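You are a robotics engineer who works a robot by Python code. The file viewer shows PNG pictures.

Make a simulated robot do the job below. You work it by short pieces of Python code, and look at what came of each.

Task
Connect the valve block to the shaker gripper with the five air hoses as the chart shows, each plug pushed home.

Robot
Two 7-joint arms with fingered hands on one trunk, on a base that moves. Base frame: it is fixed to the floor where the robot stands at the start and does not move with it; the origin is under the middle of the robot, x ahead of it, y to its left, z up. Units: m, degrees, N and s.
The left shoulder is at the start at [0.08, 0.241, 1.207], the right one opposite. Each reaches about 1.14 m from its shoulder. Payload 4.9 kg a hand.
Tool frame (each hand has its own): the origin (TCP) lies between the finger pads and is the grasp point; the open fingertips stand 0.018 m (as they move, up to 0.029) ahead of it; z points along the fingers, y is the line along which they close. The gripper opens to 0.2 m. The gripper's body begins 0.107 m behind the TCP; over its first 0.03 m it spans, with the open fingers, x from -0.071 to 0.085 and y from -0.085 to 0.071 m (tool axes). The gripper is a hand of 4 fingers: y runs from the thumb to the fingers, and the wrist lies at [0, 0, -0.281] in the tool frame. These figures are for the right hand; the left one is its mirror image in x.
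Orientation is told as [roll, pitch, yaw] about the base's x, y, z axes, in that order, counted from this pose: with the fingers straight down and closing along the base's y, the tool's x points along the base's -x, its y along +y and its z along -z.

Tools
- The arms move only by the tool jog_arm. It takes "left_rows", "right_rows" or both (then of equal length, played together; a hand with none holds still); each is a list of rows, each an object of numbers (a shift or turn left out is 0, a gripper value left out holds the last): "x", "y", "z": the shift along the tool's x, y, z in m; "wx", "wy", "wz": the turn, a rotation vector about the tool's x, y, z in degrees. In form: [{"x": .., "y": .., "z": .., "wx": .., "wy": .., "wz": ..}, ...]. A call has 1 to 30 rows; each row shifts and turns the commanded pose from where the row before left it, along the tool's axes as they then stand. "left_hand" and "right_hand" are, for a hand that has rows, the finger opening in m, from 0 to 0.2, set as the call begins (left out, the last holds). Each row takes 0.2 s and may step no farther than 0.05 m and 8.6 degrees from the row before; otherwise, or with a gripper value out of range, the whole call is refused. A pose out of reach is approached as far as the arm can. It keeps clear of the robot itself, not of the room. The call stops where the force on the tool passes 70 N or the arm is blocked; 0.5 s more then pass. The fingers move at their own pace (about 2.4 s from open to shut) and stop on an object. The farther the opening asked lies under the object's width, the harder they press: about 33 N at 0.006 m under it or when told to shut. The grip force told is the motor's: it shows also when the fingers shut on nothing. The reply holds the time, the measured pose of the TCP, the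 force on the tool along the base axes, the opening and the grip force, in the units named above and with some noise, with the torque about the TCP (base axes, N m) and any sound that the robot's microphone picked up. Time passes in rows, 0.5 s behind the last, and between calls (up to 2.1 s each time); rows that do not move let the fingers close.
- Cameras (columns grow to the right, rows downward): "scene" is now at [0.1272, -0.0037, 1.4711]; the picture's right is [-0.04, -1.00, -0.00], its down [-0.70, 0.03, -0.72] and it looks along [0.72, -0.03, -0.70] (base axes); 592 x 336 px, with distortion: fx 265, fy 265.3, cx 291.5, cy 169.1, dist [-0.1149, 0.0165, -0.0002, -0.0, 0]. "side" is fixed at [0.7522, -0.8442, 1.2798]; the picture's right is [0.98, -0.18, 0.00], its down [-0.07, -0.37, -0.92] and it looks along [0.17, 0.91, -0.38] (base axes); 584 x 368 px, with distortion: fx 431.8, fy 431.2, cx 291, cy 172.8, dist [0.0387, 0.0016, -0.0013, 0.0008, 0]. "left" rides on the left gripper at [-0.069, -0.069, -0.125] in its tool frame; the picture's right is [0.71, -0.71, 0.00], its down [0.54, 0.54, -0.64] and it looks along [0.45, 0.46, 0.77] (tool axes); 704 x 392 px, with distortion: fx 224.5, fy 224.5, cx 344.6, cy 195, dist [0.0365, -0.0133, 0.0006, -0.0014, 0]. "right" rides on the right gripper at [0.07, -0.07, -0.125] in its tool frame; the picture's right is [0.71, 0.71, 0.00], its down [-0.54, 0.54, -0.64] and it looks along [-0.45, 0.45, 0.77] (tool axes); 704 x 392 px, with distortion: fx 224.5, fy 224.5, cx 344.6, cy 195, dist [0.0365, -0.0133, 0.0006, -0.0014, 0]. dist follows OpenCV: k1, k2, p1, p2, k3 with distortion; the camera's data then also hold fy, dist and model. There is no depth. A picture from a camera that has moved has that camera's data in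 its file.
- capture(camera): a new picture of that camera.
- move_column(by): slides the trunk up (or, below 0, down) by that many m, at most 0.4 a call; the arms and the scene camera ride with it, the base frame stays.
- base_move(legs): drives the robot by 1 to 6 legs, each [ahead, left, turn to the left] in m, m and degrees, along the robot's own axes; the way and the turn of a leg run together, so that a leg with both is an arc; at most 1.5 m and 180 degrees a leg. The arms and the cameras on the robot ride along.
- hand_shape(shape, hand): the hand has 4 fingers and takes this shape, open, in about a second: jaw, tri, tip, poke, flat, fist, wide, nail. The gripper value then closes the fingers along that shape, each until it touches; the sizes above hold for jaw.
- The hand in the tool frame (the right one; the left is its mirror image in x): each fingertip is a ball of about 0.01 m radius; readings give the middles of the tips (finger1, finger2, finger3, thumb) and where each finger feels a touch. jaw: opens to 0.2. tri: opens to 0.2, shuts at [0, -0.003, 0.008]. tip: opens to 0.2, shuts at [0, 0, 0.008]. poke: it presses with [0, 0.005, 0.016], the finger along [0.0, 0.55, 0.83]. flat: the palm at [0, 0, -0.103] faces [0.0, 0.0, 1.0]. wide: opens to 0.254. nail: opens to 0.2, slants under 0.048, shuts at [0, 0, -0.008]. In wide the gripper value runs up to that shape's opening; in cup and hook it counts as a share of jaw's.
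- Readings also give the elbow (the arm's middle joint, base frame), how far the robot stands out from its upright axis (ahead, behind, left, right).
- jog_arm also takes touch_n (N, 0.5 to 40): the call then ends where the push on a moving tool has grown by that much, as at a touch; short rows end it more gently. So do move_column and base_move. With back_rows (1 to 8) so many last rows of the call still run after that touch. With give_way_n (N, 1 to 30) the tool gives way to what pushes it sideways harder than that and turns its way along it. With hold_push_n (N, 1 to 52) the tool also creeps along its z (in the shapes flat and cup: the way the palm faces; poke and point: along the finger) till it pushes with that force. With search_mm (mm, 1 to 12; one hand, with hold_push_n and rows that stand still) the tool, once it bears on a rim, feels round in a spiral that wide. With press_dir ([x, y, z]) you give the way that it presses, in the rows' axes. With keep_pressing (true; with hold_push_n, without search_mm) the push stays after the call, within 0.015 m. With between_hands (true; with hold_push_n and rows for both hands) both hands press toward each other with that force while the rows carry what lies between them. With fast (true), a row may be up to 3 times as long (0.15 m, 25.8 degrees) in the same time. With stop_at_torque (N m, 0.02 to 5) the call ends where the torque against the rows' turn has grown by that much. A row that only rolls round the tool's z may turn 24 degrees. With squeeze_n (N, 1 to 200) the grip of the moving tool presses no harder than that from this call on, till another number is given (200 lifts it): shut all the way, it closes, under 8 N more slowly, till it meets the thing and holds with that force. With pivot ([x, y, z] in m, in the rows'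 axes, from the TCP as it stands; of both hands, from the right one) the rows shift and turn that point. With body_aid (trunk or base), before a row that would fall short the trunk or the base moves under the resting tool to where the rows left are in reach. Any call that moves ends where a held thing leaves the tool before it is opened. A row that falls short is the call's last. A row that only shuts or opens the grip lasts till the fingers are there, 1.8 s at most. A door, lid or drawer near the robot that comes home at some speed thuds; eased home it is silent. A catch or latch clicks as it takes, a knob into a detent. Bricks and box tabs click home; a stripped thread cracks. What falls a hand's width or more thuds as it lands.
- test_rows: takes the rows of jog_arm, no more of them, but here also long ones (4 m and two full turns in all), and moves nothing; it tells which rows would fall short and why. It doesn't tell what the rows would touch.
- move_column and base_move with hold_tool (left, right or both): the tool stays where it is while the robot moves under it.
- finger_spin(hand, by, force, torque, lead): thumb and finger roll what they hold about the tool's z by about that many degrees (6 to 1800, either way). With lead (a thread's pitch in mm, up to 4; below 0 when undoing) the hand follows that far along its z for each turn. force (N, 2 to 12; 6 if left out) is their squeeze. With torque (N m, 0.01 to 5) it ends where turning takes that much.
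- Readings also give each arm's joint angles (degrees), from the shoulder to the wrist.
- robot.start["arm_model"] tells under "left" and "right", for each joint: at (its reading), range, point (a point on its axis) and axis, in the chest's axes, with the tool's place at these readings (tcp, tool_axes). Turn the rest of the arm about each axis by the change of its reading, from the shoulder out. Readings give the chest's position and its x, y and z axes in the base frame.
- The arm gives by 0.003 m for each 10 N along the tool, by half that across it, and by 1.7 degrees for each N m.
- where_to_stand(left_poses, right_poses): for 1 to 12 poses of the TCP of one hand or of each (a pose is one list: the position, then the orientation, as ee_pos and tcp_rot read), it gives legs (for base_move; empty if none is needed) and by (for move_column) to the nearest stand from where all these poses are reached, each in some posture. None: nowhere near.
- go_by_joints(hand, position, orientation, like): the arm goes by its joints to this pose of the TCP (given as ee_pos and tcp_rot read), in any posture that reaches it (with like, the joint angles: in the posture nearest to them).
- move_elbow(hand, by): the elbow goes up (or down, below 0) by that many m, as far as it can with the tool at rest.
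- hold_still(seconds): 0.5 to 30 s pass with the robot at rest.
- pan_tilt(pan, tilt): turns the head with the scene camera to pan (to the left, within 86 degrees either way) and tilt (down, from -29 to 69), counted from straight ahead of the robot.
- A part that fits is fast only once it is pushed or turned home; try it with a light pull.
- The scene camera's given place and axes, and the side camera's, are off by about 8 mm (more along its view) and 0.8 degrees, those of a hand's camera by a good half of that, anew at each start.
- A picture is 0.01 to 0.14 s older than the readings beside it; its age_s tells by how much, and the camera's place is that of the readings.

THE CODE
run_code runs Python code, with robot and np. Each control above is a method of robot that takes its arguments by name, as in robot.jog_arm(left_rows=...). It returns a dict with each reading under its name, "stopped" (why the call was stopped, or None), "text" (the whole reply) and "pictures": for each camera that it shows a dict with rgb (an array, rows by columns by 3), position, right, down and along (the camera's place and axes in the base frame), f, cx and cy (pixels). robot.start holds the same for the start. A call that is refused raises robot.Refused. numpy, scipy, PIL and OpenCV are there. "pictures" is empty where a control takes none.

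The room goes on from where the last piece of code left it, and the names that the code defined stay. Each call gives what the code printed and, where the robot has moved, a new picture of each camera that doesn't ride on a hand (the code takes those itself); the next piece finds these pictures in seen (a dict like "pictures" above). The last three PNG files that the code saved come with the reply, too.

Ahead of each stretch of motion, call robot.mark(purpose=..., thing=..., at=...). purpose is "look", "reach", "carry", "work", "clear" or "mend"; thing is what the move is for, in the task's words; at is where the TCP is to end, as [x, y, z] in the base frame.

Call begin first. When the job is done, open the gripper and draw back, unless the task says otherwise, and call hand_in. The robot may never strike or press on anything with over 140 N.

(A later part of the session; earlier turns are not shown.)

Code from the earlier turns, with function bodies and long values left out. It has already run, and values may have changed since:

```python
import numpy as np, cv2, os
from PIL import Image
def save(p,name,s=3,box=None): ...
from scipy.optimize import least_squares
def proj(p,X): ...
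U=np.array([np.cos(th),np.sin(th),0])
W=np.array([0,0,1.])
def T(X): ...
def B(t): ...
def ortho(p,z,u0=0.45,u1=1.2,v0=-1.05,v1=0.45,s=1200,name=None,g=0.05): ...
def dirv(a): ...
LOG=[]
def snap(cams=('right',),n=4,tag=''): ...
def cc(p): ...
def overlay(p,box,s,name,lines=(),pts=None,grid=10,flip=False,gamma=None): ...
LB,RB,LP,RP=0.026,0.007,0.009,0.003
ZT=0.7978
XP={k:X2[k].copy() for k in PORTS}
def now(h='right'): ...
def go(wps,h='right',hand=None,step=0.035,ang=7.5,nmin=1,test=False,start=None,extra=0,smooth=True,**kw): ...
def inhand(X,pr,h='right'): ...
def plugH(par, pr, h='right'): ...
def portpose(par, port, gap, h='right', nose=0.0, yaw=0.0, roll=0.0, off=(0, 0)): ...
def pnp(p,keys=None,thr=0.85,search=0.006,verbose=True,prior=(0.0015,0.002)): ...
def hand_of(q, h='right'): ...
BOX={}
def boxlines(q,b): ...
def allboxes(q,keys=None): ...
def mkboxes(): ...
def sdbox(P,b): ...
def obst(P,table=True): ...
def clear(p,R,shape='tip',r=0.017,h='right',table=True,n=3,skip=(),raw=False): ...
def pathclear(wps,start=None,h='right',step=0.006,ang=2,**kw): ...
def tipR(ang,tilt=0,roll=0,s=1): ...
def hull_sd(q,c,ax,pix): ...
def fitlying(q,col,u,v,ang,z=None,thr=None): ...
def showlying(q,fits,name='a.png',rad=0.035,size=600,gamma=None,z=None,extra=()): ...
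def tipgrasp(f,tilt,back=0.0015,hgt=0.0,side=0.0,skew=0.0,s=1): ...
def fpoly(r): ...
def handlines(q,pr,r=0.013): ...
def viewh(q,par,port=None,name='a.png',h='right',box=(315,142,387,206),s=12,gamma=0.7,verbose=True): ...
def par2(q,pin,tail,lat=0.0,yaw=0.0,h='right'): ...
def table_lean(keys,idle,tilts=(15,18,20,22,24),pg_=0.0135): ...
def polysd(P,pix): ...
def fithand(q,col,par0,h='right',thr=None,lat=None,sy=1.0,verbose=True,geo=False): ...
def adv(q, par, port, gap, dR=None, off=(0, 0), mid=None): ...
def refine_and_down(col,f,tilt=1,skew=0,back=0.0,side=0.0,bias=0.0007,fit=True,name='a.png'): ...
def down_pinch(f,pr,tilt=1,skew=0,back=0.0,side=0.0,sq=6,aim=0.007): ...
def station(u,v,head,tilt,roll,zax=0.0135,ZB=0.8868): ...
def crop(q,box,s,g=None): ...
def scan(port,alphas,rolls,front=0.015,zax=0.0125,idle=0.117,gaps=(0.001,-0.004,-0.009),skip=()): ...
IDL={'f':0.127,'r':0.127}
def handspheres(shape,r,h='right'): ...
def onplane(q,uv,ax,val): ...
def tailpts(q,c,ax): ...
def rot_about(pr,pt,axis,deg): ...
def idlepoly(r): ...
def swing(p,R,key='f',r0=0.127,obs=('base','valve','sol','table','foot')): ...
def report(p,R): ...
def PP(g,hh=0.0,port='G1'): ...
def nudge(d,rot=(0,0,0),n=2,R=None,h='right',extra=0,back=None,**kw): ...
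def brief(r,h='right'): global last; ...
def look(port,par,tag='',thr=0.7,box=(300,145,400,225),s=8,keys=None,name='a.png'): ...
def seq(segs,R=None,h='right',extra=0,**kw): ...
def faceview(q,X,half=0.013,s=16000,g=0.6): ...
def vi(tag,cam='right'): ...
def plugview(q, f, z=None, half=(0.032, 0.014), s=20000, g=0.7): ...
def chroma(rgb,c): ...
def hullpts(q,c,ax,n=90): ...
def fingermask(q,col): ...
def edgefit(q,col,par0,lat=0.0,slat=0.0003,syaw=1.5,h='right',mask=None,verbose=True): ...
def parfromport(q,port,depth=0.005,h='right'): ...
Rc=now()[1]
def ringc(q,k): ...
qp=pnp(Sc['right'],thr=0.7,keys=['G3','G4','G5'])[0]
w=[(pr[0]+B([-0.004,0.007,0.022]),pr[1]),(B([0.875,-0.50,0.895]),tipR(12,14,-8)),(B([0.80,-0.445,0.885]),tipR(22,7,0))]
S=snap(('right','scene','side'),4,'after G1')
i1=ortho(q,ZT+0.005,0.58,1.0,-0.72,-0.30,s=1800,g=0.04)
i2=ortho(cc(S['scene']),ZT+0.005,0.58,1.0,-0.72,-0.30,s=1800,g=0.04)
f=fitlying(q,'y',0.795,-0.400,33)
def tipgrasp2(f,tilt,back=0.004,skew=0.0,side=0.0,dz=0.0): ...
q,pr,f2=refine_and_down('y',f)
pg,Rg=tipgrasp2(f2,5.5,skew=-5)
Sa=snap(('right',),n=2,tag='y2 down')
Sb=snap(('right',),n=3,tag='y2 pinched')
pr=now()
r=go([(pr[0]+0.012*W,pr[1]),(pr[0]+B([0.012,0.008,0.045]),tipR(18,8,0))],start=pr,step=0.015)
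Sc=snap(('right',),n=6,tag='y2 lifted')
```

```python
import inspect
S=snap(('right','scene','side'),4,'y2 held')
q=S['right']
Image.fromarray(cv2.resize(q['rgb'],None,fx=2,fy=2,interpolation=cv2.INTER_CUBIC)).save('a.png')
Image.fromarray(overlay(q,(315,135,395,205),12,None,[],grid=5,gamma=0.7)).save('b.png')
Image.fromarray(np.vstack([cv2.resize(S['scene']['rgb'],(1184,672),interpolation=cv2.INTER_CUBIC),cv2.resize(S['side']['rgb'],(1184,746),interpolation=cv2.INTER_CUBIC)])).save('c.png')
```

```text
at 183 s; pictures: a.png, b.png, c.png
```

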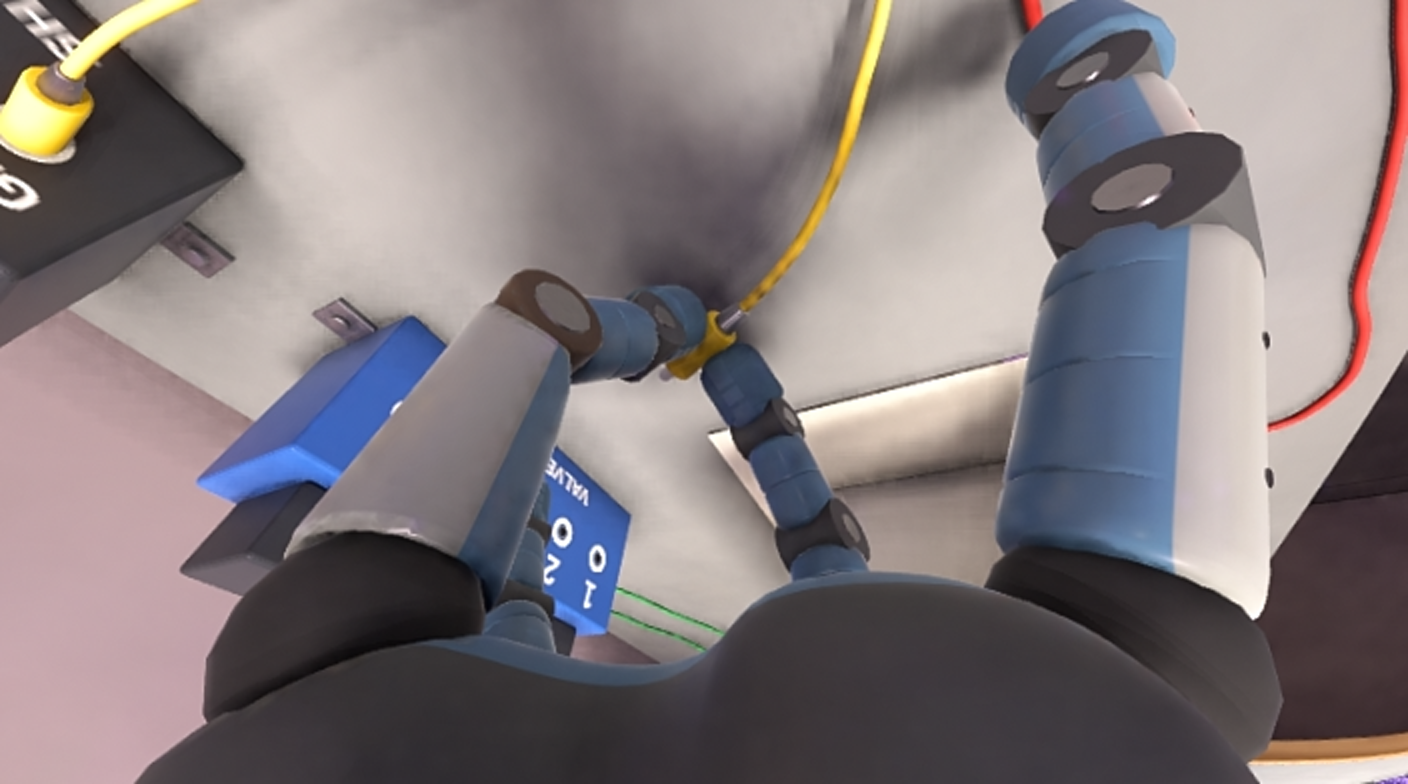

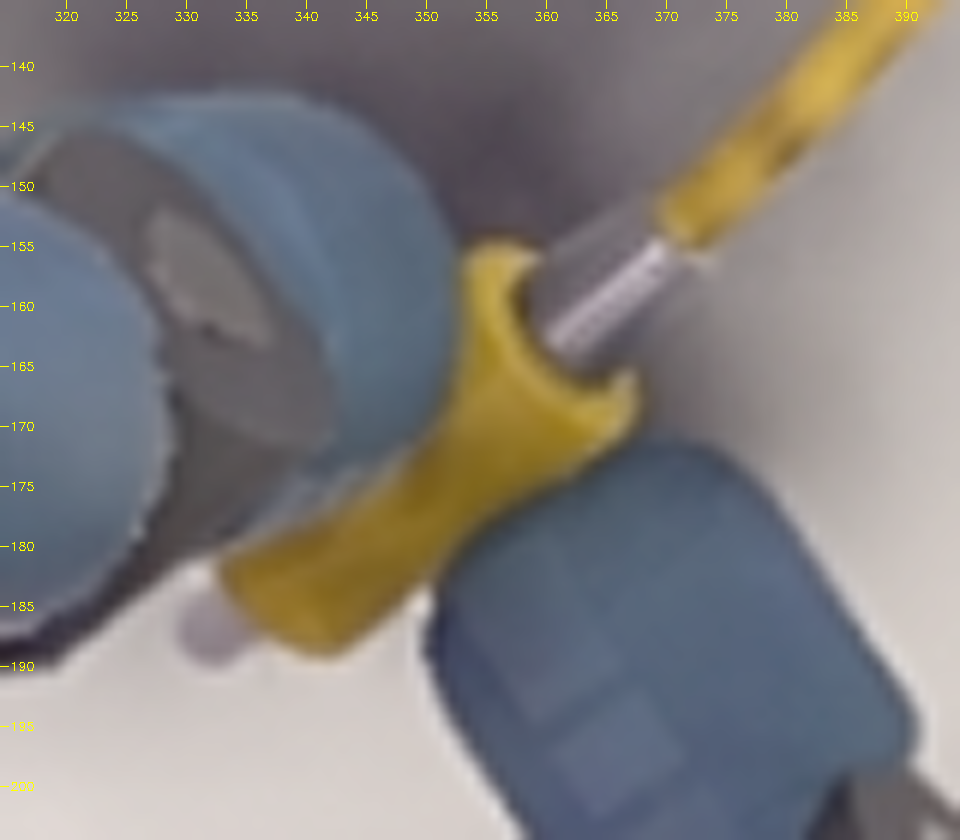

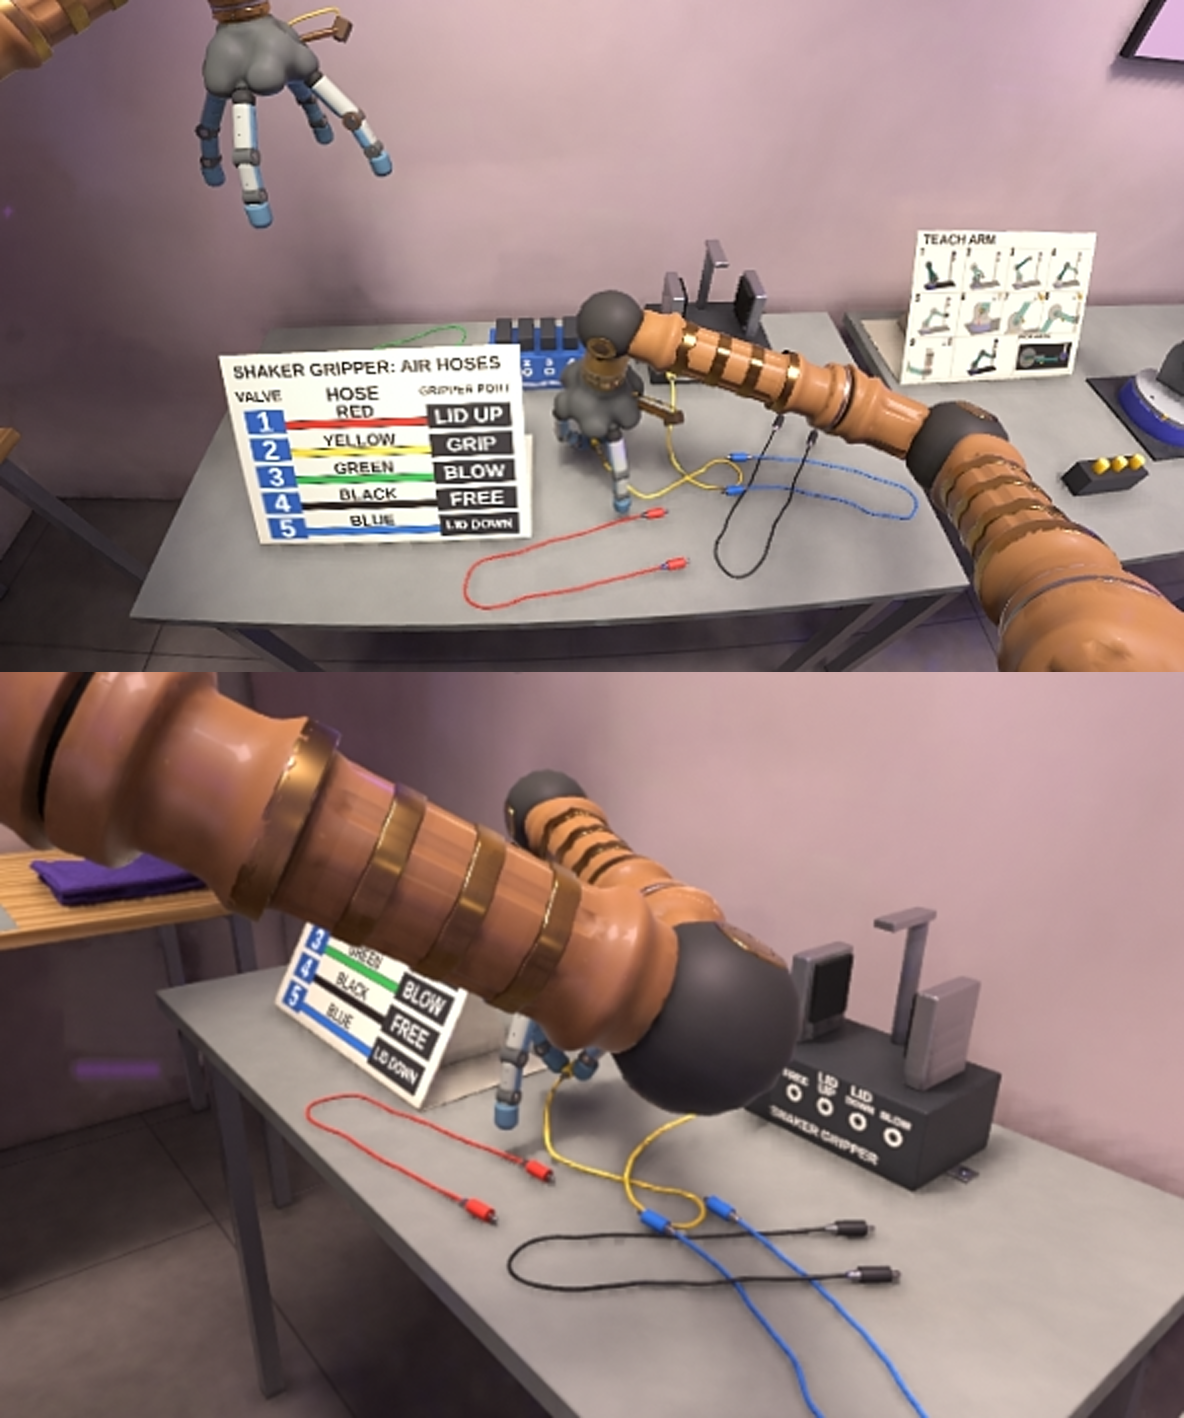

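```python
q,ob=pnp(S['right'],thr=0.7)
par=par2(q,(332.3,186.8),(370.8,153.2),lat=-0.0005)
viewh(q,par,name='a.png',box=(315,135,395,205),s=9)
print(idlepoly(0.116),idlepoly(0.146),fpoly(0.016))
print(BOX)
for idl in (0.116,0.146):
    IDL['f']=IDL['r']=idl
    for gap in (0.003,-0.004,-0.009):
        for nose in (0,5,10,15):
            p,R=portpose(par,XP['V2'],gap,nose=nose)
            print(idl,gap,nose,np.round(T(p),3),clear(p,R,'tip',0.016,n=4))
```

```text
pnp [('V1', np.float64(0.88)), ('V2', np.float64(0.9))] shift [-0.2 -0.1 -0.3] [0.01 0.01 0.  ] res [ 0.01  0.01 -0.   -0.01]
len 40.5 par [ 12.5  -0.5 -15.3] [0.  3.9]
[[ 0.055  -0.112 ]
 [ 0.0938 -0.0564]
 [ 0.11   -0.017 ]
 [ 0.116   0.007 ]] [[ 0.055  -0.112 ]
 [ 0.0986 -0.0603]
 [ 0.128  -0.028 ]
 [ 0.146  -0.013 ]] [[ 0.055  -0.112 ]
 [ 0.0605 -0.043 ]
 [ 0.033  -0.007 ]
 [ 0.016   0.0073]]
{'valve': (0.9625, 1.0425, -0.4365, -0.2168, 0.7978, 0.8875), 'sol1': (0.976, 1.0305, np.float64(-0.2592761341015309), np.float64(-0.2332761341015309), 0.8875, 0.919), 'sol2': (0.976, 1.0305, np.float64(-0.2994636355473811), np.float64(-0.27346363554738107), 0.8875, 0.919), 'sol3': (0.976, 1.0305, np.float64(-0.3396511369932313), np.float64(-0.31365113699323127), 0.8875, 0.919), 'sol4': (0.976, 1.0305, np.float64(-0.37983863843908156), np.float64(-0.35383863843908153), 0.8875, 0.919), 'sol5': (0.976, 1.0305, np.float64(-0.4200261398849317), np.float64(-0.3940261398849317), 0.8875, 0.919), 'base': (0.9631, 1.1, -0.7375, -0.518, 0.7978, 0.886), 'jawL': (0.999, 1.069, -0.5635, -0.5425, 0.886, 0.9865), 'padL': (1.002, 1.066, -0.572, -0.5635, 0.908, 0.98), 'jawR': (0.999, 1.069, -0.712, -0.691, 0.886, 0.9865), 'padR': (1.002, 1.066, -0.691, -0.683, 0.908, 0.98), 'post': (1.08, 1.096, -0.636, -0.62, 0.886, 1.028), 'lid': (1.022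, 1.098, -0.639, -0.617, 1.028, 1.036)}
0.116 0.003 0 [ 0.939 -0.286  0.863] [(-6.7, 'sol2', 'f-x0'), (-6.5, 'valve', 'f-x1'), (14.8, 'sol1', 'f-x0'), (15.8, 'sol3', 'f-x0')]
0.116 0.003 5 [ 0.938 -0.286  0.861] [(-8.4, 'sol2', 'f-x0'), (-7.3, 'valve', 'f-x1'), (14.7, 'sol1', 'f-x0'), (15.7, 'sol3', 'f-x0')]
0.116 0.003 10 [ 0.937 -0.286  0.859] [(-10.2, 'sol2', 'f-x1'), (-7.2, 'valve', 'f-x1'), (14.7, 'sol1', 'f-x1'), (15.7, 'sol3', 'f-x1')]
0.116 0.003 15 [ 0.936 -0.286  0.857] [(-11.7, 'sol2', 'f-x1'), (-7.7, 'valve', 'f-x2'), (14.7, 'sol1', 'f-x1'), (15.7, 'sol3', 'f-x1')]
0.116 -0.004 0 [ 0.946 -0.286  0.863] [(-0.7, 'sol2', 'f-x0'), (0.2, 'valve', 'f-x1'), (14.7, 'sol3', 'th0'), (15.0, 'sol1', 'f+y0')]
0.116 -0.004 5 [ 0.945 -0.286  0.861] [(-3.0, 'sol2', 'f-x0'), (-0.8, 'valve', 'f-x1'), (15.4, 'sol1', 'f-x0'), (16.4, 'sol3', 'f-x0')]
0.116 -0.004 10 [ 0.944 -0.286  0.859] [(-5.6, 'sol2', 'f-x1'), (-1.1, 'valve', 'f-x1'), (14.9, 'sol1', 'f-x1'), (15.9, 'sol3', 'f-x1')]
0.116 -0.004 15 [ 0.943 -0.286  0.857] [(-7.8, 'sol2', 'f-x1'), (-1.3, 'valve', 'f-x2'), (14.7, 'sol1', 'f-x1'), (15.7, 'sol3', 'f-x1')]
0.116 -0.009 0 [ 0.951 -0.286  0.863] [(-2.2, 'valve', 'f+y1'), (3.4, 'sol2', 'f-x0'), (9.9, 'sol3', 'th0'), (10.2, 'sol1', 'f+y0')]
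0.116 -0.009 5 [ 0.95  -0.286  0.861] [(0.6, 'valve', 'f+y2'), (1.2, 'sol2', 'f-x0'), (14.7, 'sol1', 'f+y1'), (14.7, 'sol3', 'th1')]
0.116 -0.009 10 [ 0.949 -0.286  0.859] [(-1.2, 'sol2', 'f-x1'), (1.1, 'valve', 'f+y2'), (16.0, 'sol1', 'f-x1'), (16.9, 'sol3', 'f-x1')]
0.116 -0.009 15 [ 0.948 -0.286  0.857] [(-3.9, 'sol2', 'f-x1'), (1.5, 'valve', 'f+y2'), (15.2, 'sol1', 'f-x1'), (16.2, 'sol3', 'f-x1')]
0.146 0.003 0 [ 0.939 -0.286  0.863] [(-1.4, 'sol2', 'f-x0'), (8.4, 'valve', 'f-x1'), (15.9, 'sol1', 'f-x0'), (16.8, 'sol3', 'f-x0')]
0.146 0.003 5 [ 0.938 -0.286  0.861] [(-2.4, 'sol2', 'f-x0'), (10.5, 'valve', 'f-x1'), (15.6, 'sol1', 'f-x0'), (16.5, 'sol3', 'f-x0')]
0.146 0.003 10 [ 0.937 -0.286  0.859] [(-2.4, 'sol2', 'f-x1'), (13.1, 'valve', 'f+y2'), (15.6, 'sol1', 'f-x1'), (16.6, 'sol3', 'f-x1')]
0.146 0.003 15 [ 0.936 -0.286  0.857] [(-1.5, 'sol2', 'f-x1'), (13.5, 'valve', 'f+y2'), (15.8, 'sol1', 'f-x1'), (16.8, 'sol3', 'f-x1')]
0.146 -0.004 0 [ 0.946 -0.286  0.863] [(2.7, 'valve', 'f+y1'), (4.2, 'sol2', 'f-x0'), (14.7, 'sol3', 'th0'), (15.0, 'sol1', 'f+y0')]
0.146 -0.004 5 [ 0.945 -0.286  0.861] [(2.8, 'sol2', 'f-x0'), (5.6, 'valve', 'f+y2'), (17.5, 'sol1', 'f-x0'), (18.4, 'sol3', 'f-x0')]
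0.146 -0.004 10 [ 0.944 -0.286  0.859] [(2.3, 'sol2', 'f-x1'), (6.1, 'valve', 'f+y2'), (17.2, 'sol1', 'f-x1'), (18.2, 'sol3', 'f-x1')]
0.146 -0.004 15 [ 0.943 -0.286  0.857] [(2.7, 'sol2', 'f-x1'), (6.5, 'valve', 'f+y2'), (17.4, 'sol1', 'f-x1'), (18.3, 'sol3', 'f-x1')]
0.146 -0.009 0 [ 0.951 -0.286  0.863] [(-2.2, 'valve', 'f+y1'), (8.4, 'sol2', 'f-x0'), (9.9, 'sol3', 'th0'), (10.2, 'sol1', 'f+y0')]
0.146 -0.009 5 [ 0.95  -0.286  0.861] [(0.6, 'valve', 'f+y2'), (6.6, 'sol2', 'f-x0'), (14.7, 'sol1', 'f+y1'), (14.7, 'sol3', 'th1')]
0.146 -0.009 10 [ 0.949 -0.286  0.859] [(1.1, 'valve', 'f+y2'), (5.6, 'sol2', 'f-x0'), (18.2, 'sol1', 'f+y1'), (18.2, 'sol3', 'th1')]
0.146 -0.009 15 [ 0.948 -0.286  0.857] [(1.5, 'valve', 'f+y2'), (5.7, 'sol2', 'f-x1'), (18.9, 'sol1', 'f-x1'), (19.7, 'sol3', 'f-x1')]
at 183 s; pictures: a.png
```

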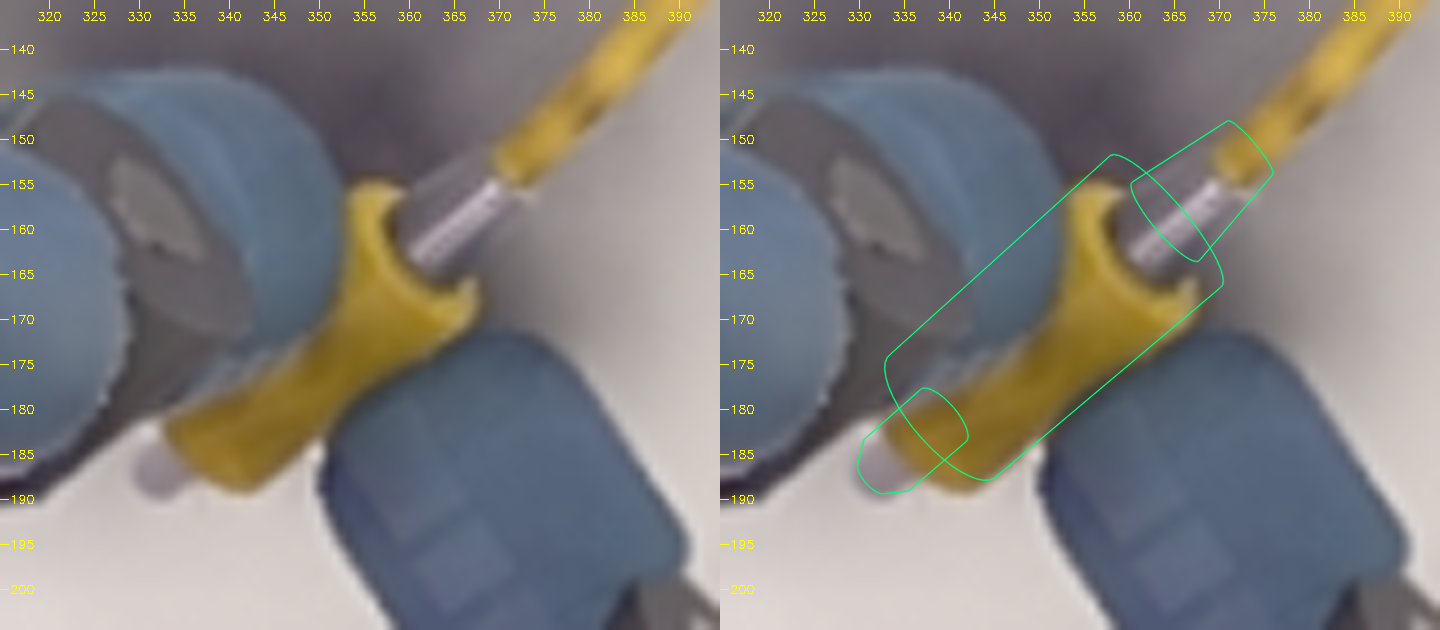

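```python
print(LB,LP,RB)
def par3(q,pin,rear,tail=None,lat=-0.0005,yaw=0.0,h='right'):
    pr=hand_of(q,h); o=inhand(q['position'],pr,h)
    pts=[(pin,0.0062),(rear,-LB)]+([(tail,-LB-0.0105)] if tail is not None else [])
    def f(x):
        par=np.r_[x[0],lat+x[0]*np.tan(np.radians(yaw)),x[1],yaw,x[2]]
        c,ax=plugH(par,pr,h); fr=c+ax*LB/2
        return (proj(q,np.array([fr+ax*a for _,a in pts]))-np.array([p for p,_ in pts])).ravel()
    s=least_squares(f,[0.015,-0.013,0],x_scale=[0.001,0.001,1])
    x=s.x; return np.r_[x[0],lat+x[0]*np.tan(np.radians(yaw)),x[1],yaw,x[2]],s.fun
ims=[]
for yaw in (0,3,6,9):
    p_,res=par3(q,(332.4,187),(360.8,162.2),(370.8,153.2),yaw=yaw)
    print(np.round(p_[:3]*1000,1),np.round(p_[3:],1),np.round(res,2))
    im=viewh(q,p_,name=None,box=(322,142,382,197),s=11); ims.append(im[:,im.shape[1]//2:])
Image.fromarray(np.vstack([np.hstack(ims[:2]),np.hstack(ims[2:])])).save('a.png')
print(last['right_touch'],last['right_fingertips'])
```

```text
0.026 0.009 0.007
[ 15.8  -0.5 -16.1] [0.  1.1] [-1.33 -0.06  0.02 -0.08  0.85 -0.13]
[ 15.6   0.3 -16.5] [ 3.  -2.2] [-0.05 -0.02 -0.22  0.08  0.23 -0.08]
[ 15.2   1.1 -16.6] [ 6.  -4.8] [ 1.34  0.14 -0.45  0.19 -0.45 -0.12]
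[ 14.6   1.8 -16.5] [ 9. -7.] [ 2.8   0.35 -0.66  0.27 -1.16 -0.22]
[None, [-0.0003, 0.0058, 0.0091], None, [0.0011, -0.0065, 0.0088]] [[0.1163, -0.0003, 0.0054], [-0.0002, 0.0133, 0.0076], [-0.116, -0.0005, 0.0056], [-0.0003, -0.0135, 0.0067]]
at 183 s; pictures: a.png
```

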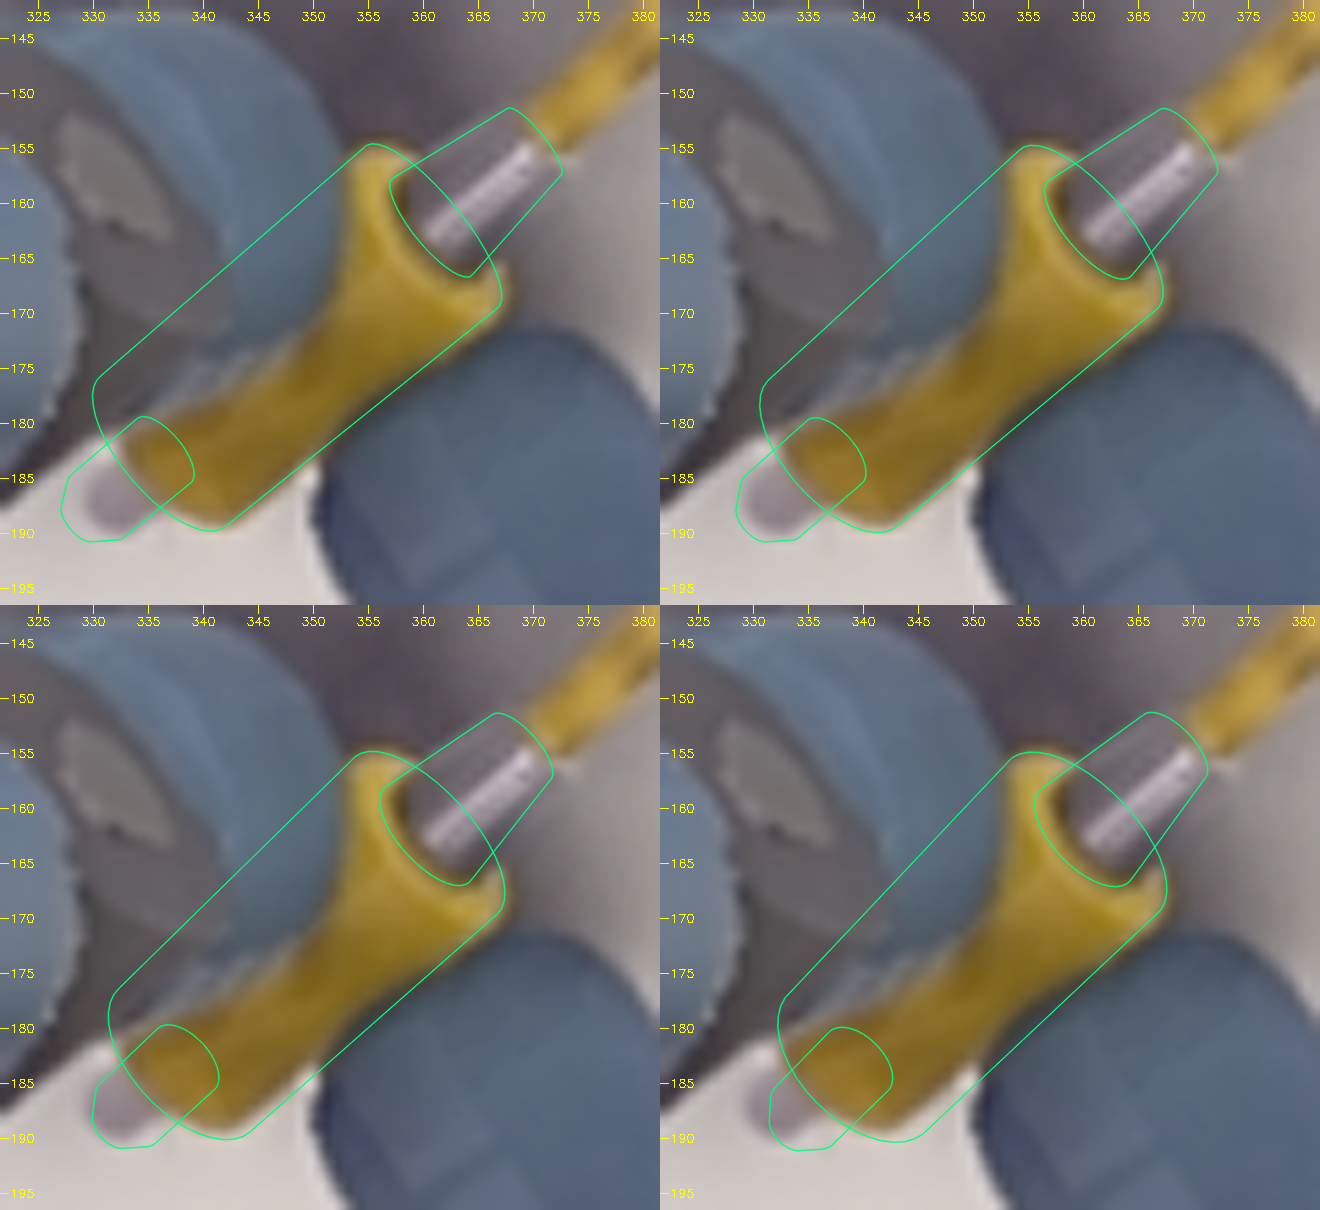

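```python
par,res=par3(q,(332.4,187),(360.8,162.2),(370.8,153.2),lat=-0.0012,yaw=4); print(np.round(par[:3]*1000,1),np.round(par[3:],1),np.round(res,2))
IDL['f']=IDL['r']=0.116
pT,RT=portpose(par,XP['V2'],0.003,nose=2); print(T(pT))
wps=[(B([0.865,-0.385,0.922]),tipR(9,10)),(B([0.922,-0.325,0.926]),tipR(0,9)),(pT+W*0.035,RT)]
print(pathclear(wps,shape='tip',r=0.0135))
go(wps,test=True)
for idl in (0.116,0.127,0.138):
    IDL['f']=IDL['r']=idl
    print(idl,[ (dz,clear(pT+W*dz,RT,'tip',0.0135,n=2)) for dz in (0.035,0.02,0.01,0)])
for gap in (0,-0.004,-0.009):
    print(gap,clear(*portpose(par,XP['V2'],gap,nose=2),'tip',0.0135,n=3))
```

```text
[ 14.9  -0.2 -15.3] [ 4.  -3.7] [ 0.17 -0.01 -0.29  0.12  0.14 -0.1 ]
[ 0.9343 -0.2852  0.8606]
[(2.9, 'sol2', 'f-x1', 1.0), (4.8, 'sol4', 'f-x2', 0.32), (5.6, 'valve', 'f-x2', 1.0), (7.5, 'sol3', 'f-x2', 0.89), (15.9, 'chart', 'palm', 0.62)]
8 every row is in reach
right fingertips at the last pose, as now bent (base frame): [[0.853, 0.147, 0.879], [0.953, 0.206, 0.89], [1.063, 0.241, 0.903], [0.964, 0.182, 0.89]]
0.116 [(0.035, [(2.9, 'sol2', 'f-x1'), (5.6, 'valve', 'f-x2')]), (0.02, [(-4.2, 'sol2', 'f-x1'), (-2.8, 'valve', 'f-x2')]), (0.01, [(-8.6, 'sol2', 'f-x1'), (-5.8, 'valve', 'f-x2')]), (0, [(-12.0, 'sol2', 'f-x1'), (-8.5, 'valve', 'f-x2')])]
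0.127 [(0.035, [(11.9, 'sol2', 'f-x1'), (14.6, 'valve', 'f+y2')]), (0.02, [(3.7, 'sol2', 'f-x1'), (9.2, 'valve', 'f-x2')]), (0.01, [(-1.7, 'sol2', 'f-x1'), (4.4, 'valve', 'f-x2')]), (0, [(-7.1, 'sol2', 'f-x1'), (-0.3, 'valve', 'f-x2')])]
0.138 [(0.035, [(14.6, 'valve', 'f+y2'), (18.2, 'sol2', 'f-x1')]), (0.02, [(8.2, 'sol2', 'f-x1'), (14.6, 'valve', 'f+y2')]), (0.01, [(1.6, 'sol2', 'f-x1'), (12.0, 'sol3', 'f-x1')]), (0, [(-5.1, 'sol2', 'f-x1'), (6.9, 'valve', 'f-x1')])]
0 [(-2.8, 'sol2', 'f-x1'), (9.2, 'valve', 'f-x1'), (10.6, 'sol3', 'f-x1')]
-0.004 [(0.2, 'sol2', 'f-x1'), (7.6, 'valve', 'f+y2'), (11.9, 'sol3', 'f-x1')]
-0.009 [(2.6, 'valve', 'f+y2'), (3.9, 'sol2', 'f-x1'), (13.9, 'sol3', 'f-x1')]
at 183 s; pictures: scene, side
```

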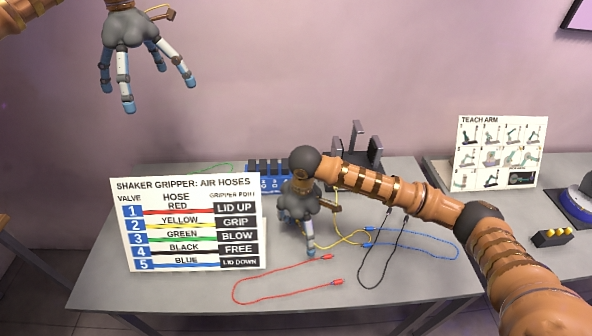

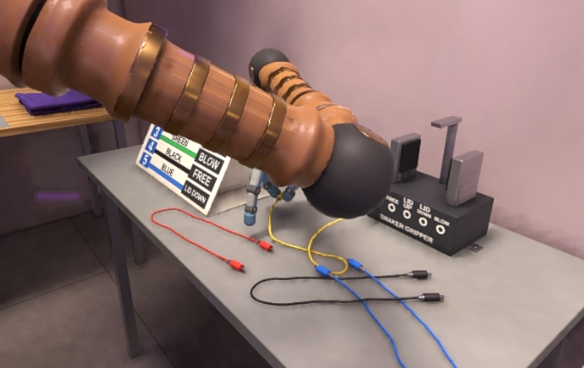

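```python
for r in LOG[-42:]:
    if 'right_ee_pos' in r:
        F=r.get('right_mean force',r['right_force'])
        tp=r['right_fingertips']
        print(r['time_s'],np.round(T(r['right_ee_pos']),4),np.round(r['right_tcp_rot'],0),np.round(T(F),1),r['right_opening'],r['right_gripper_force'],np.round(tp[2][0],3),np.round(tp[2][2],3),[t is not None for t in r.get('right_touch',[])],r.get('heard'),r['stopped'])
DZ=W*0.0024
for idl in (0.116,0.133,0.146):
    IDL['f']=IDL['r']=idl
    print('idle',idl)
    for nose in (0,5,10,15,20):
        row=[]
        for roll in (-45,-30,-20,0,12,20):
            p,R=portpose(par,XP['V2'],0.001,nose=nose,roll=roll)
            c=clear(p-DZ,R,'tip',0.0135,n=1)[0]; row.append('%5.1f %-6s'%(c[0],c[1][:6]))
        print(nose,' | '.join(row))
```

```text
97.3 [ 0.8272 -0.4392  0.8066] [ 0. -0. 20.] [ 0.7 -0.2  0.8] 0.0516 0.0 -0.146 -0.013 [] None None
98.7 [ 0.8239 -0.4647  0.8041] [-0.  0. 26.] [-0.   0.6 -0.3] 0.0224 0.0 -0.138 -0.007 [] None None
100.0 [ 0.825  -0.4646  0.8012] [-0.  0. 26.] [-0.8 -0.2  0.3] 0.0225 0.1 -0.146 -0.013 [False, True, False, False] None stopped in row 3 (right hand): the force on the tool changed by as much as was asked; the commanded pose now lies on the row's line, as far along as the tool got
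101.2 [ 0.8215 -0.4639  0.8027] [-0.  0. 26.] [ 0.1 -0.   0.3] 0.0091 4.1 -0.138 -0.008 [True, True, True, True] None None
102.5 [ 0.8284 -0.4704  0.8485] [-0. -5. 26.] [ 0.6 -0.1 -0.8] 0.0071 3.7 -0.128 -0.0 [False, True, False, True] None None
103.4 [ 0.8607 -0.4704  0.8552] [ -0. -17.  26.] [0.1 0.3 0.4] 0.0071 4.0 -0.128 -0.0 [False, True, False, True] None None
105.1 [ 0.8597 -0.4724  0.8468] [  0. -17.  27.] [ 0.1 -0.2  0. ] 0.0071 4.0 -0.128 -0.0 [False, True, False, True] None None
106.6 [ 0.8609 -0.4727  0.8433] [  0. -16.  26.] [ 1.1 -0.6  3.3] 0.0071 4.2 -0.128 -0.0 [True, True, False, True] None stopped in row 5 (right hand): the force on the tool changed by as much as was asked; the commanded pose now lies on the row's line, as far along as the tool got
108.4 [ 0.8772 -0.4736  0.8394] [ -0. -16.  26.] [-2.6  0.3  5.2] 0.0071 3.7 -0.127 0.001 [True, True, False, True] None None
110.4 [ 0.8966 -0.4743  0.8341] [ -0. -17.  26.] [-2.1  0.2  7.5] 0.0071 4.1 -0.127 0.001 [True, True, False, True] None None
112.2 [ 0.9084 -0.4744  0.8284] [ -0. -14.  26.] [-0.2 -0.6  7.8] 0.0071 4.0 -0.127 0.001 [True, True, False, True] None stopped in row 6 (right hand): the force on the tool changed by as much as was asked; the commanded pose now lies on the row's line, as far along as the tool got
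114.5 [ 0.974  -0.5286  0.9003] [ -0. -21.  38.] [0.5 0.7 0.4] 0.0071 3.8 -0.127 0.001 [False, True, False, True] None None
116.7 [ 0.9779 -0.5296  0.8934] [  0. -21.  38.] [-0.   0.1  0.3] 0.0074 3.9 -0.127 0.001 [False, True, False, True] None stopped in row 8 (right hand): the force on the tool changed by as much as was asked; the commanded pose now lies on the row's line, as far along as the tool got
119.0 [ 0.9764 -0.5288  0.8927] [ -0. -21.  38.] [ 3.  -0.3  6. ] 0.0078 4.0 -0.127 0.001 [False, True, False, True] None None
120.6 [ 0.973  -0.5298  0.8989] [  0. -26.  38.] [-0.4 -0.   0.1] 0.0072 3.8 -0.127 0.001 [False, True, False, True] None None
122.4 [ 0.9407 -0.5362  0.8772] [-18. -10.  33.] [-0.7  0.   0.1] 0.0066 4.1 -0.129 -0.001 [False, True, True, True] None None
125.4 [ 0.934  -0.5449  0.8462] [-18. -13.  33.] [-4.5  0.5 10.7] 0.0071 4.3 -0.149 -0.018 [False, True, True, True] None None
126.6 [ 0.9389 -0.5475  0.8444] [-18. -14.  33.] [-3.9  1.4  9.5] 0.0071 4.2 -0.149 -0.017 [False, True, True, True] None None
130.0 [ 0.9444 -0.5485  0.8441] [-18. -14.  33.] [-7.1  1.4 11.3] 0.008 4.0 -0.15 -0.018 [False, True, True, True] None None
132.8 [ 0.9479 -0.5482  0.8433] [-18. -14.  33.] [-7.7  1.2 11.8] 0.007 4.1 -0.15 -0.018 [False, True, True, True] None None
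134.1 [ 0.948  -0.5482  0.8431] [-18. -14.  33.] [-7.7  1.1 11.5] 0.0068 12.1 -0.15 -0.018 [True, True, True, True] None None
135.4 [ 0.9499 -0.548   0.8438] [-18. -14.  33.] [-12.2   0.4  11. ] 0.0061 12.0 -0.15 -0.018 [False, True, True, True] None None
142.0 [ 0.9515 -0.5437  0.8518] [-18. -12.  32.] [-6.1  1.7  4.7] 0.0061 12.3 -0.146 -0.015 [False, True, True, True] None None
143.2 [ 0.955  -0.5436  0.8528] [-18. -12.  32.] [-7.8  0.6  7.5] 0.0058 12.3 -0.147 -0.014 [False, True, True, True] None None
146.2 [ 0.9557 -0.5462  0.8525] [-18. -11.  32.] [-0.6 -1.1  4.5] 0.0209 0.1 -0.151 -0.018 [False, False, True, False] None None
147.9 [ 0.9417 -0.5457  0.8492] [-19. -16.  34.] [ 1.7 -0.   4.7] 0.0209 0.2 -0.144 -0.012 [False, False, True, False] None None
149.4 [ 0.9413 -0.5459  0.849 ] [-19. -16.  34.] [-0.8  0.4  4. ] 0.007 19.5 -0.144 -0.011 [False, True, True, True] None None
151.4 [ 0.9457 -0.545   0.8521] [-19. -18.  35.] [-3.7  0.2  5.6] 0.0062 20.6 -0.136 -0.004 [True, True, True, True] None stopped in row 8 (right hand): the force on the tool changed by as much as was asked; the commanded pose now lies on the row's line, as far along as the tool got
155.0 [ 0.9237 -0.5462  0.8463] [-19. -18.  34.] [0.1 1.  0.4] 0.0195 0.0 -0.147 -0.014 [False, False, True, False] None None
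157.7 [ 0.927  -0.5453  0.851 ] [-19. -19.  34.] [-12.4   1.3   7. ] 0.0 19.5 -0.136 -0.004 [True, True, True, True] None None
161.5 [ 0.9248 -0.5455  0.8486] [-19. -20.  34.] [0.1 0.2 0.7] 0.0162 0.1 -0.145 -0.013 [] None None
163.1 [ 0.9246 -0.5452  0.8489] [-19. -19.  34.] [-0.7 -0.2  0.1] 0.0001 2.2 -0.139 -0.009 [True, True, False, True] None None
164.4 [ 0.9296 -0.5449  0.8497] [-19. -19.  34.] [-9.8 -0.3  0.2] 0.0001 1.6 -0.136 -0.006 [True, True, True, True] None None
167.8 [ 0.9311 -0.5459  0.8476] [-19. -19.  34.] [-11.6  -0.6   0.4] 0.0001 2.0 -0.136 -0.006 [True, True, True, True] snap None
171.5 [ 0.9308 -0.5456  0.8478] [-19. -19.  34.] [-1.8  0.1 -0.1] 0.0001 1.9 -0.136 -0.006 [True, True, True, True] None None
174.6 [ 0.8008 -0.4446  0.8847] [-0. -7. 50.] [-0.1 -0.2  0. ] 0.0292 0.1 -0.146 -0.014 [] None None
175.5 [ 0.8009 -0.4448  0.8847] [-0. -7. 50.] [ 0.3 -0.1 -0.2] 0.1893 0.1 -0.146 -0.014 [] None None
178.2 [ 0.7947 -0.4038  0.8378] [ 0. -6. 52.] [-0.1  0.5 -0.8] 0.041 0.0 -0.146 -0.014 [] None None
180.2 [ 0.7923 -0.4046  0.8194] [-0. -5. 53.] [-0.5 -0.4  3.2] 0.0242 0.0 -0.146 -0.014 [False, True, False, True] None stopped in row 6 (right hand): the force on the tool changed by as much as was asked; the commanded pose now lies on the row's line, as far along as the tool got
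181.7 [ 0.7923 -0.4048  0.8194] [-0. -5. 53.] [-0.2 -0.2  3.1] 0.0101 14.3 -0.132 -0.002 [False, True, False, True] None None
183.4 [ 0.8056 -0.395   0.8635] [ 0. -8. 47.] [-1.2 -0.3 -0.4] 0.0101 13.9 -0.116 0.006 [False, True, False, True] None None
183.4 [ 0.8056 -0.395   0.8635] [ 0. -8. 47.] [-1.2 -0.3 -0.4] 0.0101 13.9 -0.116 0.006 [False, True, False, True] None None
idle 0.116
0 -13.2 sol1   | -12.9 sol1   |  -8.6 valve  | -10.7 sol2   |  -9.0 valve  | -13.2 sol3  
5 -14.8 sol1   | -15.6 sol1   |  -8.6 valve  | -12.8 sol2   |  -9.1 valve  | -14.7 sol3  
10 -16.0 sol1   | -17.3 sol1   |  -8.7 sol2   | -14.1 sol2   |  -9.6 valve  | -14.7 sol3  
15 -19.5 chart  | -27.1 chart  | -11.8 chart  | -14.3 sol2   |  -9.7 valve  | -14.5 sol3  
20 -35.5 chart  | -51.2 chart  | -32.9 chart  | -21.5 chart  | -10.6 foot   | -14.2 sol3  
idle 0.133
0  -8.8 sol1   |  -9.8 sol1   |  -6.2 sol1   |  -5.2 sol2   |  -5.7 sol3   |  -8.8 sol3  
5 -10.5 sol1   | -11.4 sol1   |  -6.6 sol1   |  -6.6 sol2   |  -6.1 sol3   | -10.5 sol3  
10 -11.6 sol1   | -11.8 sol1   |  -6.7 sol1   |  -7.2 sol2   |  -6.0 sol3   | -11.4 sol3  
15 -19.5 chart  | -27.1 chart  | -11.8 chart  |  -7.0 sol2   |  -6.0 sol3   | -11.3 sol3  
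20 -35.5 chart  | -51.2 chart  | -32.9 chart  | -21.5 chart  |  -8.3 foot   | -10.6 sol3  
idle 0.146
0  -8.7 sol1   |  -9.4 sol1   |  -5.9 sol1   |  -3.8 sol2   |  -5.4 sol3   |  -8.7 sol3  
5  -9.3 sol1   | -10.4 sol1   |  -5.8 sol1   |  -3.6 sol2   |  -5.5 sol3   |  -9.2 sol3  
10  -9.3 sol1   |  -9.8 sol1   |  -5.2 sol1   |  -2.7 sol2   |  -5.0 sol3   |  -9.1 sol3  
15 -19.5 chart  | -27.1 chart  | -11.8 chart  |  -0.9 sol2   |  -3.8 sol3   |  -7.7 sol3  
20 -35.5 chart  | -51.2 chart  | -32.9 chart  | -21.5 chart  |  -7.4 chart  |  -5.7 sol3
at 183 s; pictures: none, as the robot has not moved
```

```python
IDL['f']=IDL['r']=0.116
pT,RT=portpose(par,XP['V2'],0.002,nose=2)
wps=[(B([0.862,-0.388,0.928]),tipR(9,10)),(B([0.926,-0.328,0.930]),tipR(0,9)),(pT+W*0.038,RT)]
robot.mark(purpose='carry',thing='yellow hose plug to valve port 2',at=[float(x) for x in pT])
r=go(wps,step=0.025)
S=snap(('right','scene','side'),4,'y2 above V2'); q,ob=pnp(S['right'],thr=0.7,search=0.004)
viewh(q,par,XP['V2'],name='b.png',box=(315,135,395,205),s=9)
save(q,'a.png',2)
Image.fromarray(np.hstack([crop(S['scene'],(230,120,370,230),5),crop(S['side'],(220,100,360,210),5)])).save('c.png')
```

```text
t 186.0 stop None | T [ 0.9348 -0.2833  0.8994] rpy [-0.1, -5.7, 24.1] F [-0.5 -0.2  0.1] M [-0.04 -0.   -0.01] open 0.0101 grip 14.5 q [9.3, 68.0, -75.8, 74.0, 59.3, -94.0, -25.6] elb [ 0.67 -0.62  1.15] {'right_touch': [None, [0.0001, 0.0059, 0.0091], None, [0.0012, -0.0072, 0.0084]], "right joints allow a turn about the tool's z of": [260.0, -150.0]}
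 settled [ 0.9339 -0.2838  0.8992] err [-1.3  1.3  0.7] [-0.08 -0.08 -0.31]
pnp [('V3', np.float64(0.92)), ('V4', np.float64(0.92)), ('V5', np.float64(0.91))] shift [ 1.3 -0.9  0.1] [-0.01 -0.03  0.  ] res [-0.05  0.01  0.03 -0.    0.   -0.01]
tip-port (u,v,z) mm [-2.   0.3 38.9] axis yaw -0.3 pitch 2.1
at 186 s; pictures: scene, side, b.png, a.png, c.png
```

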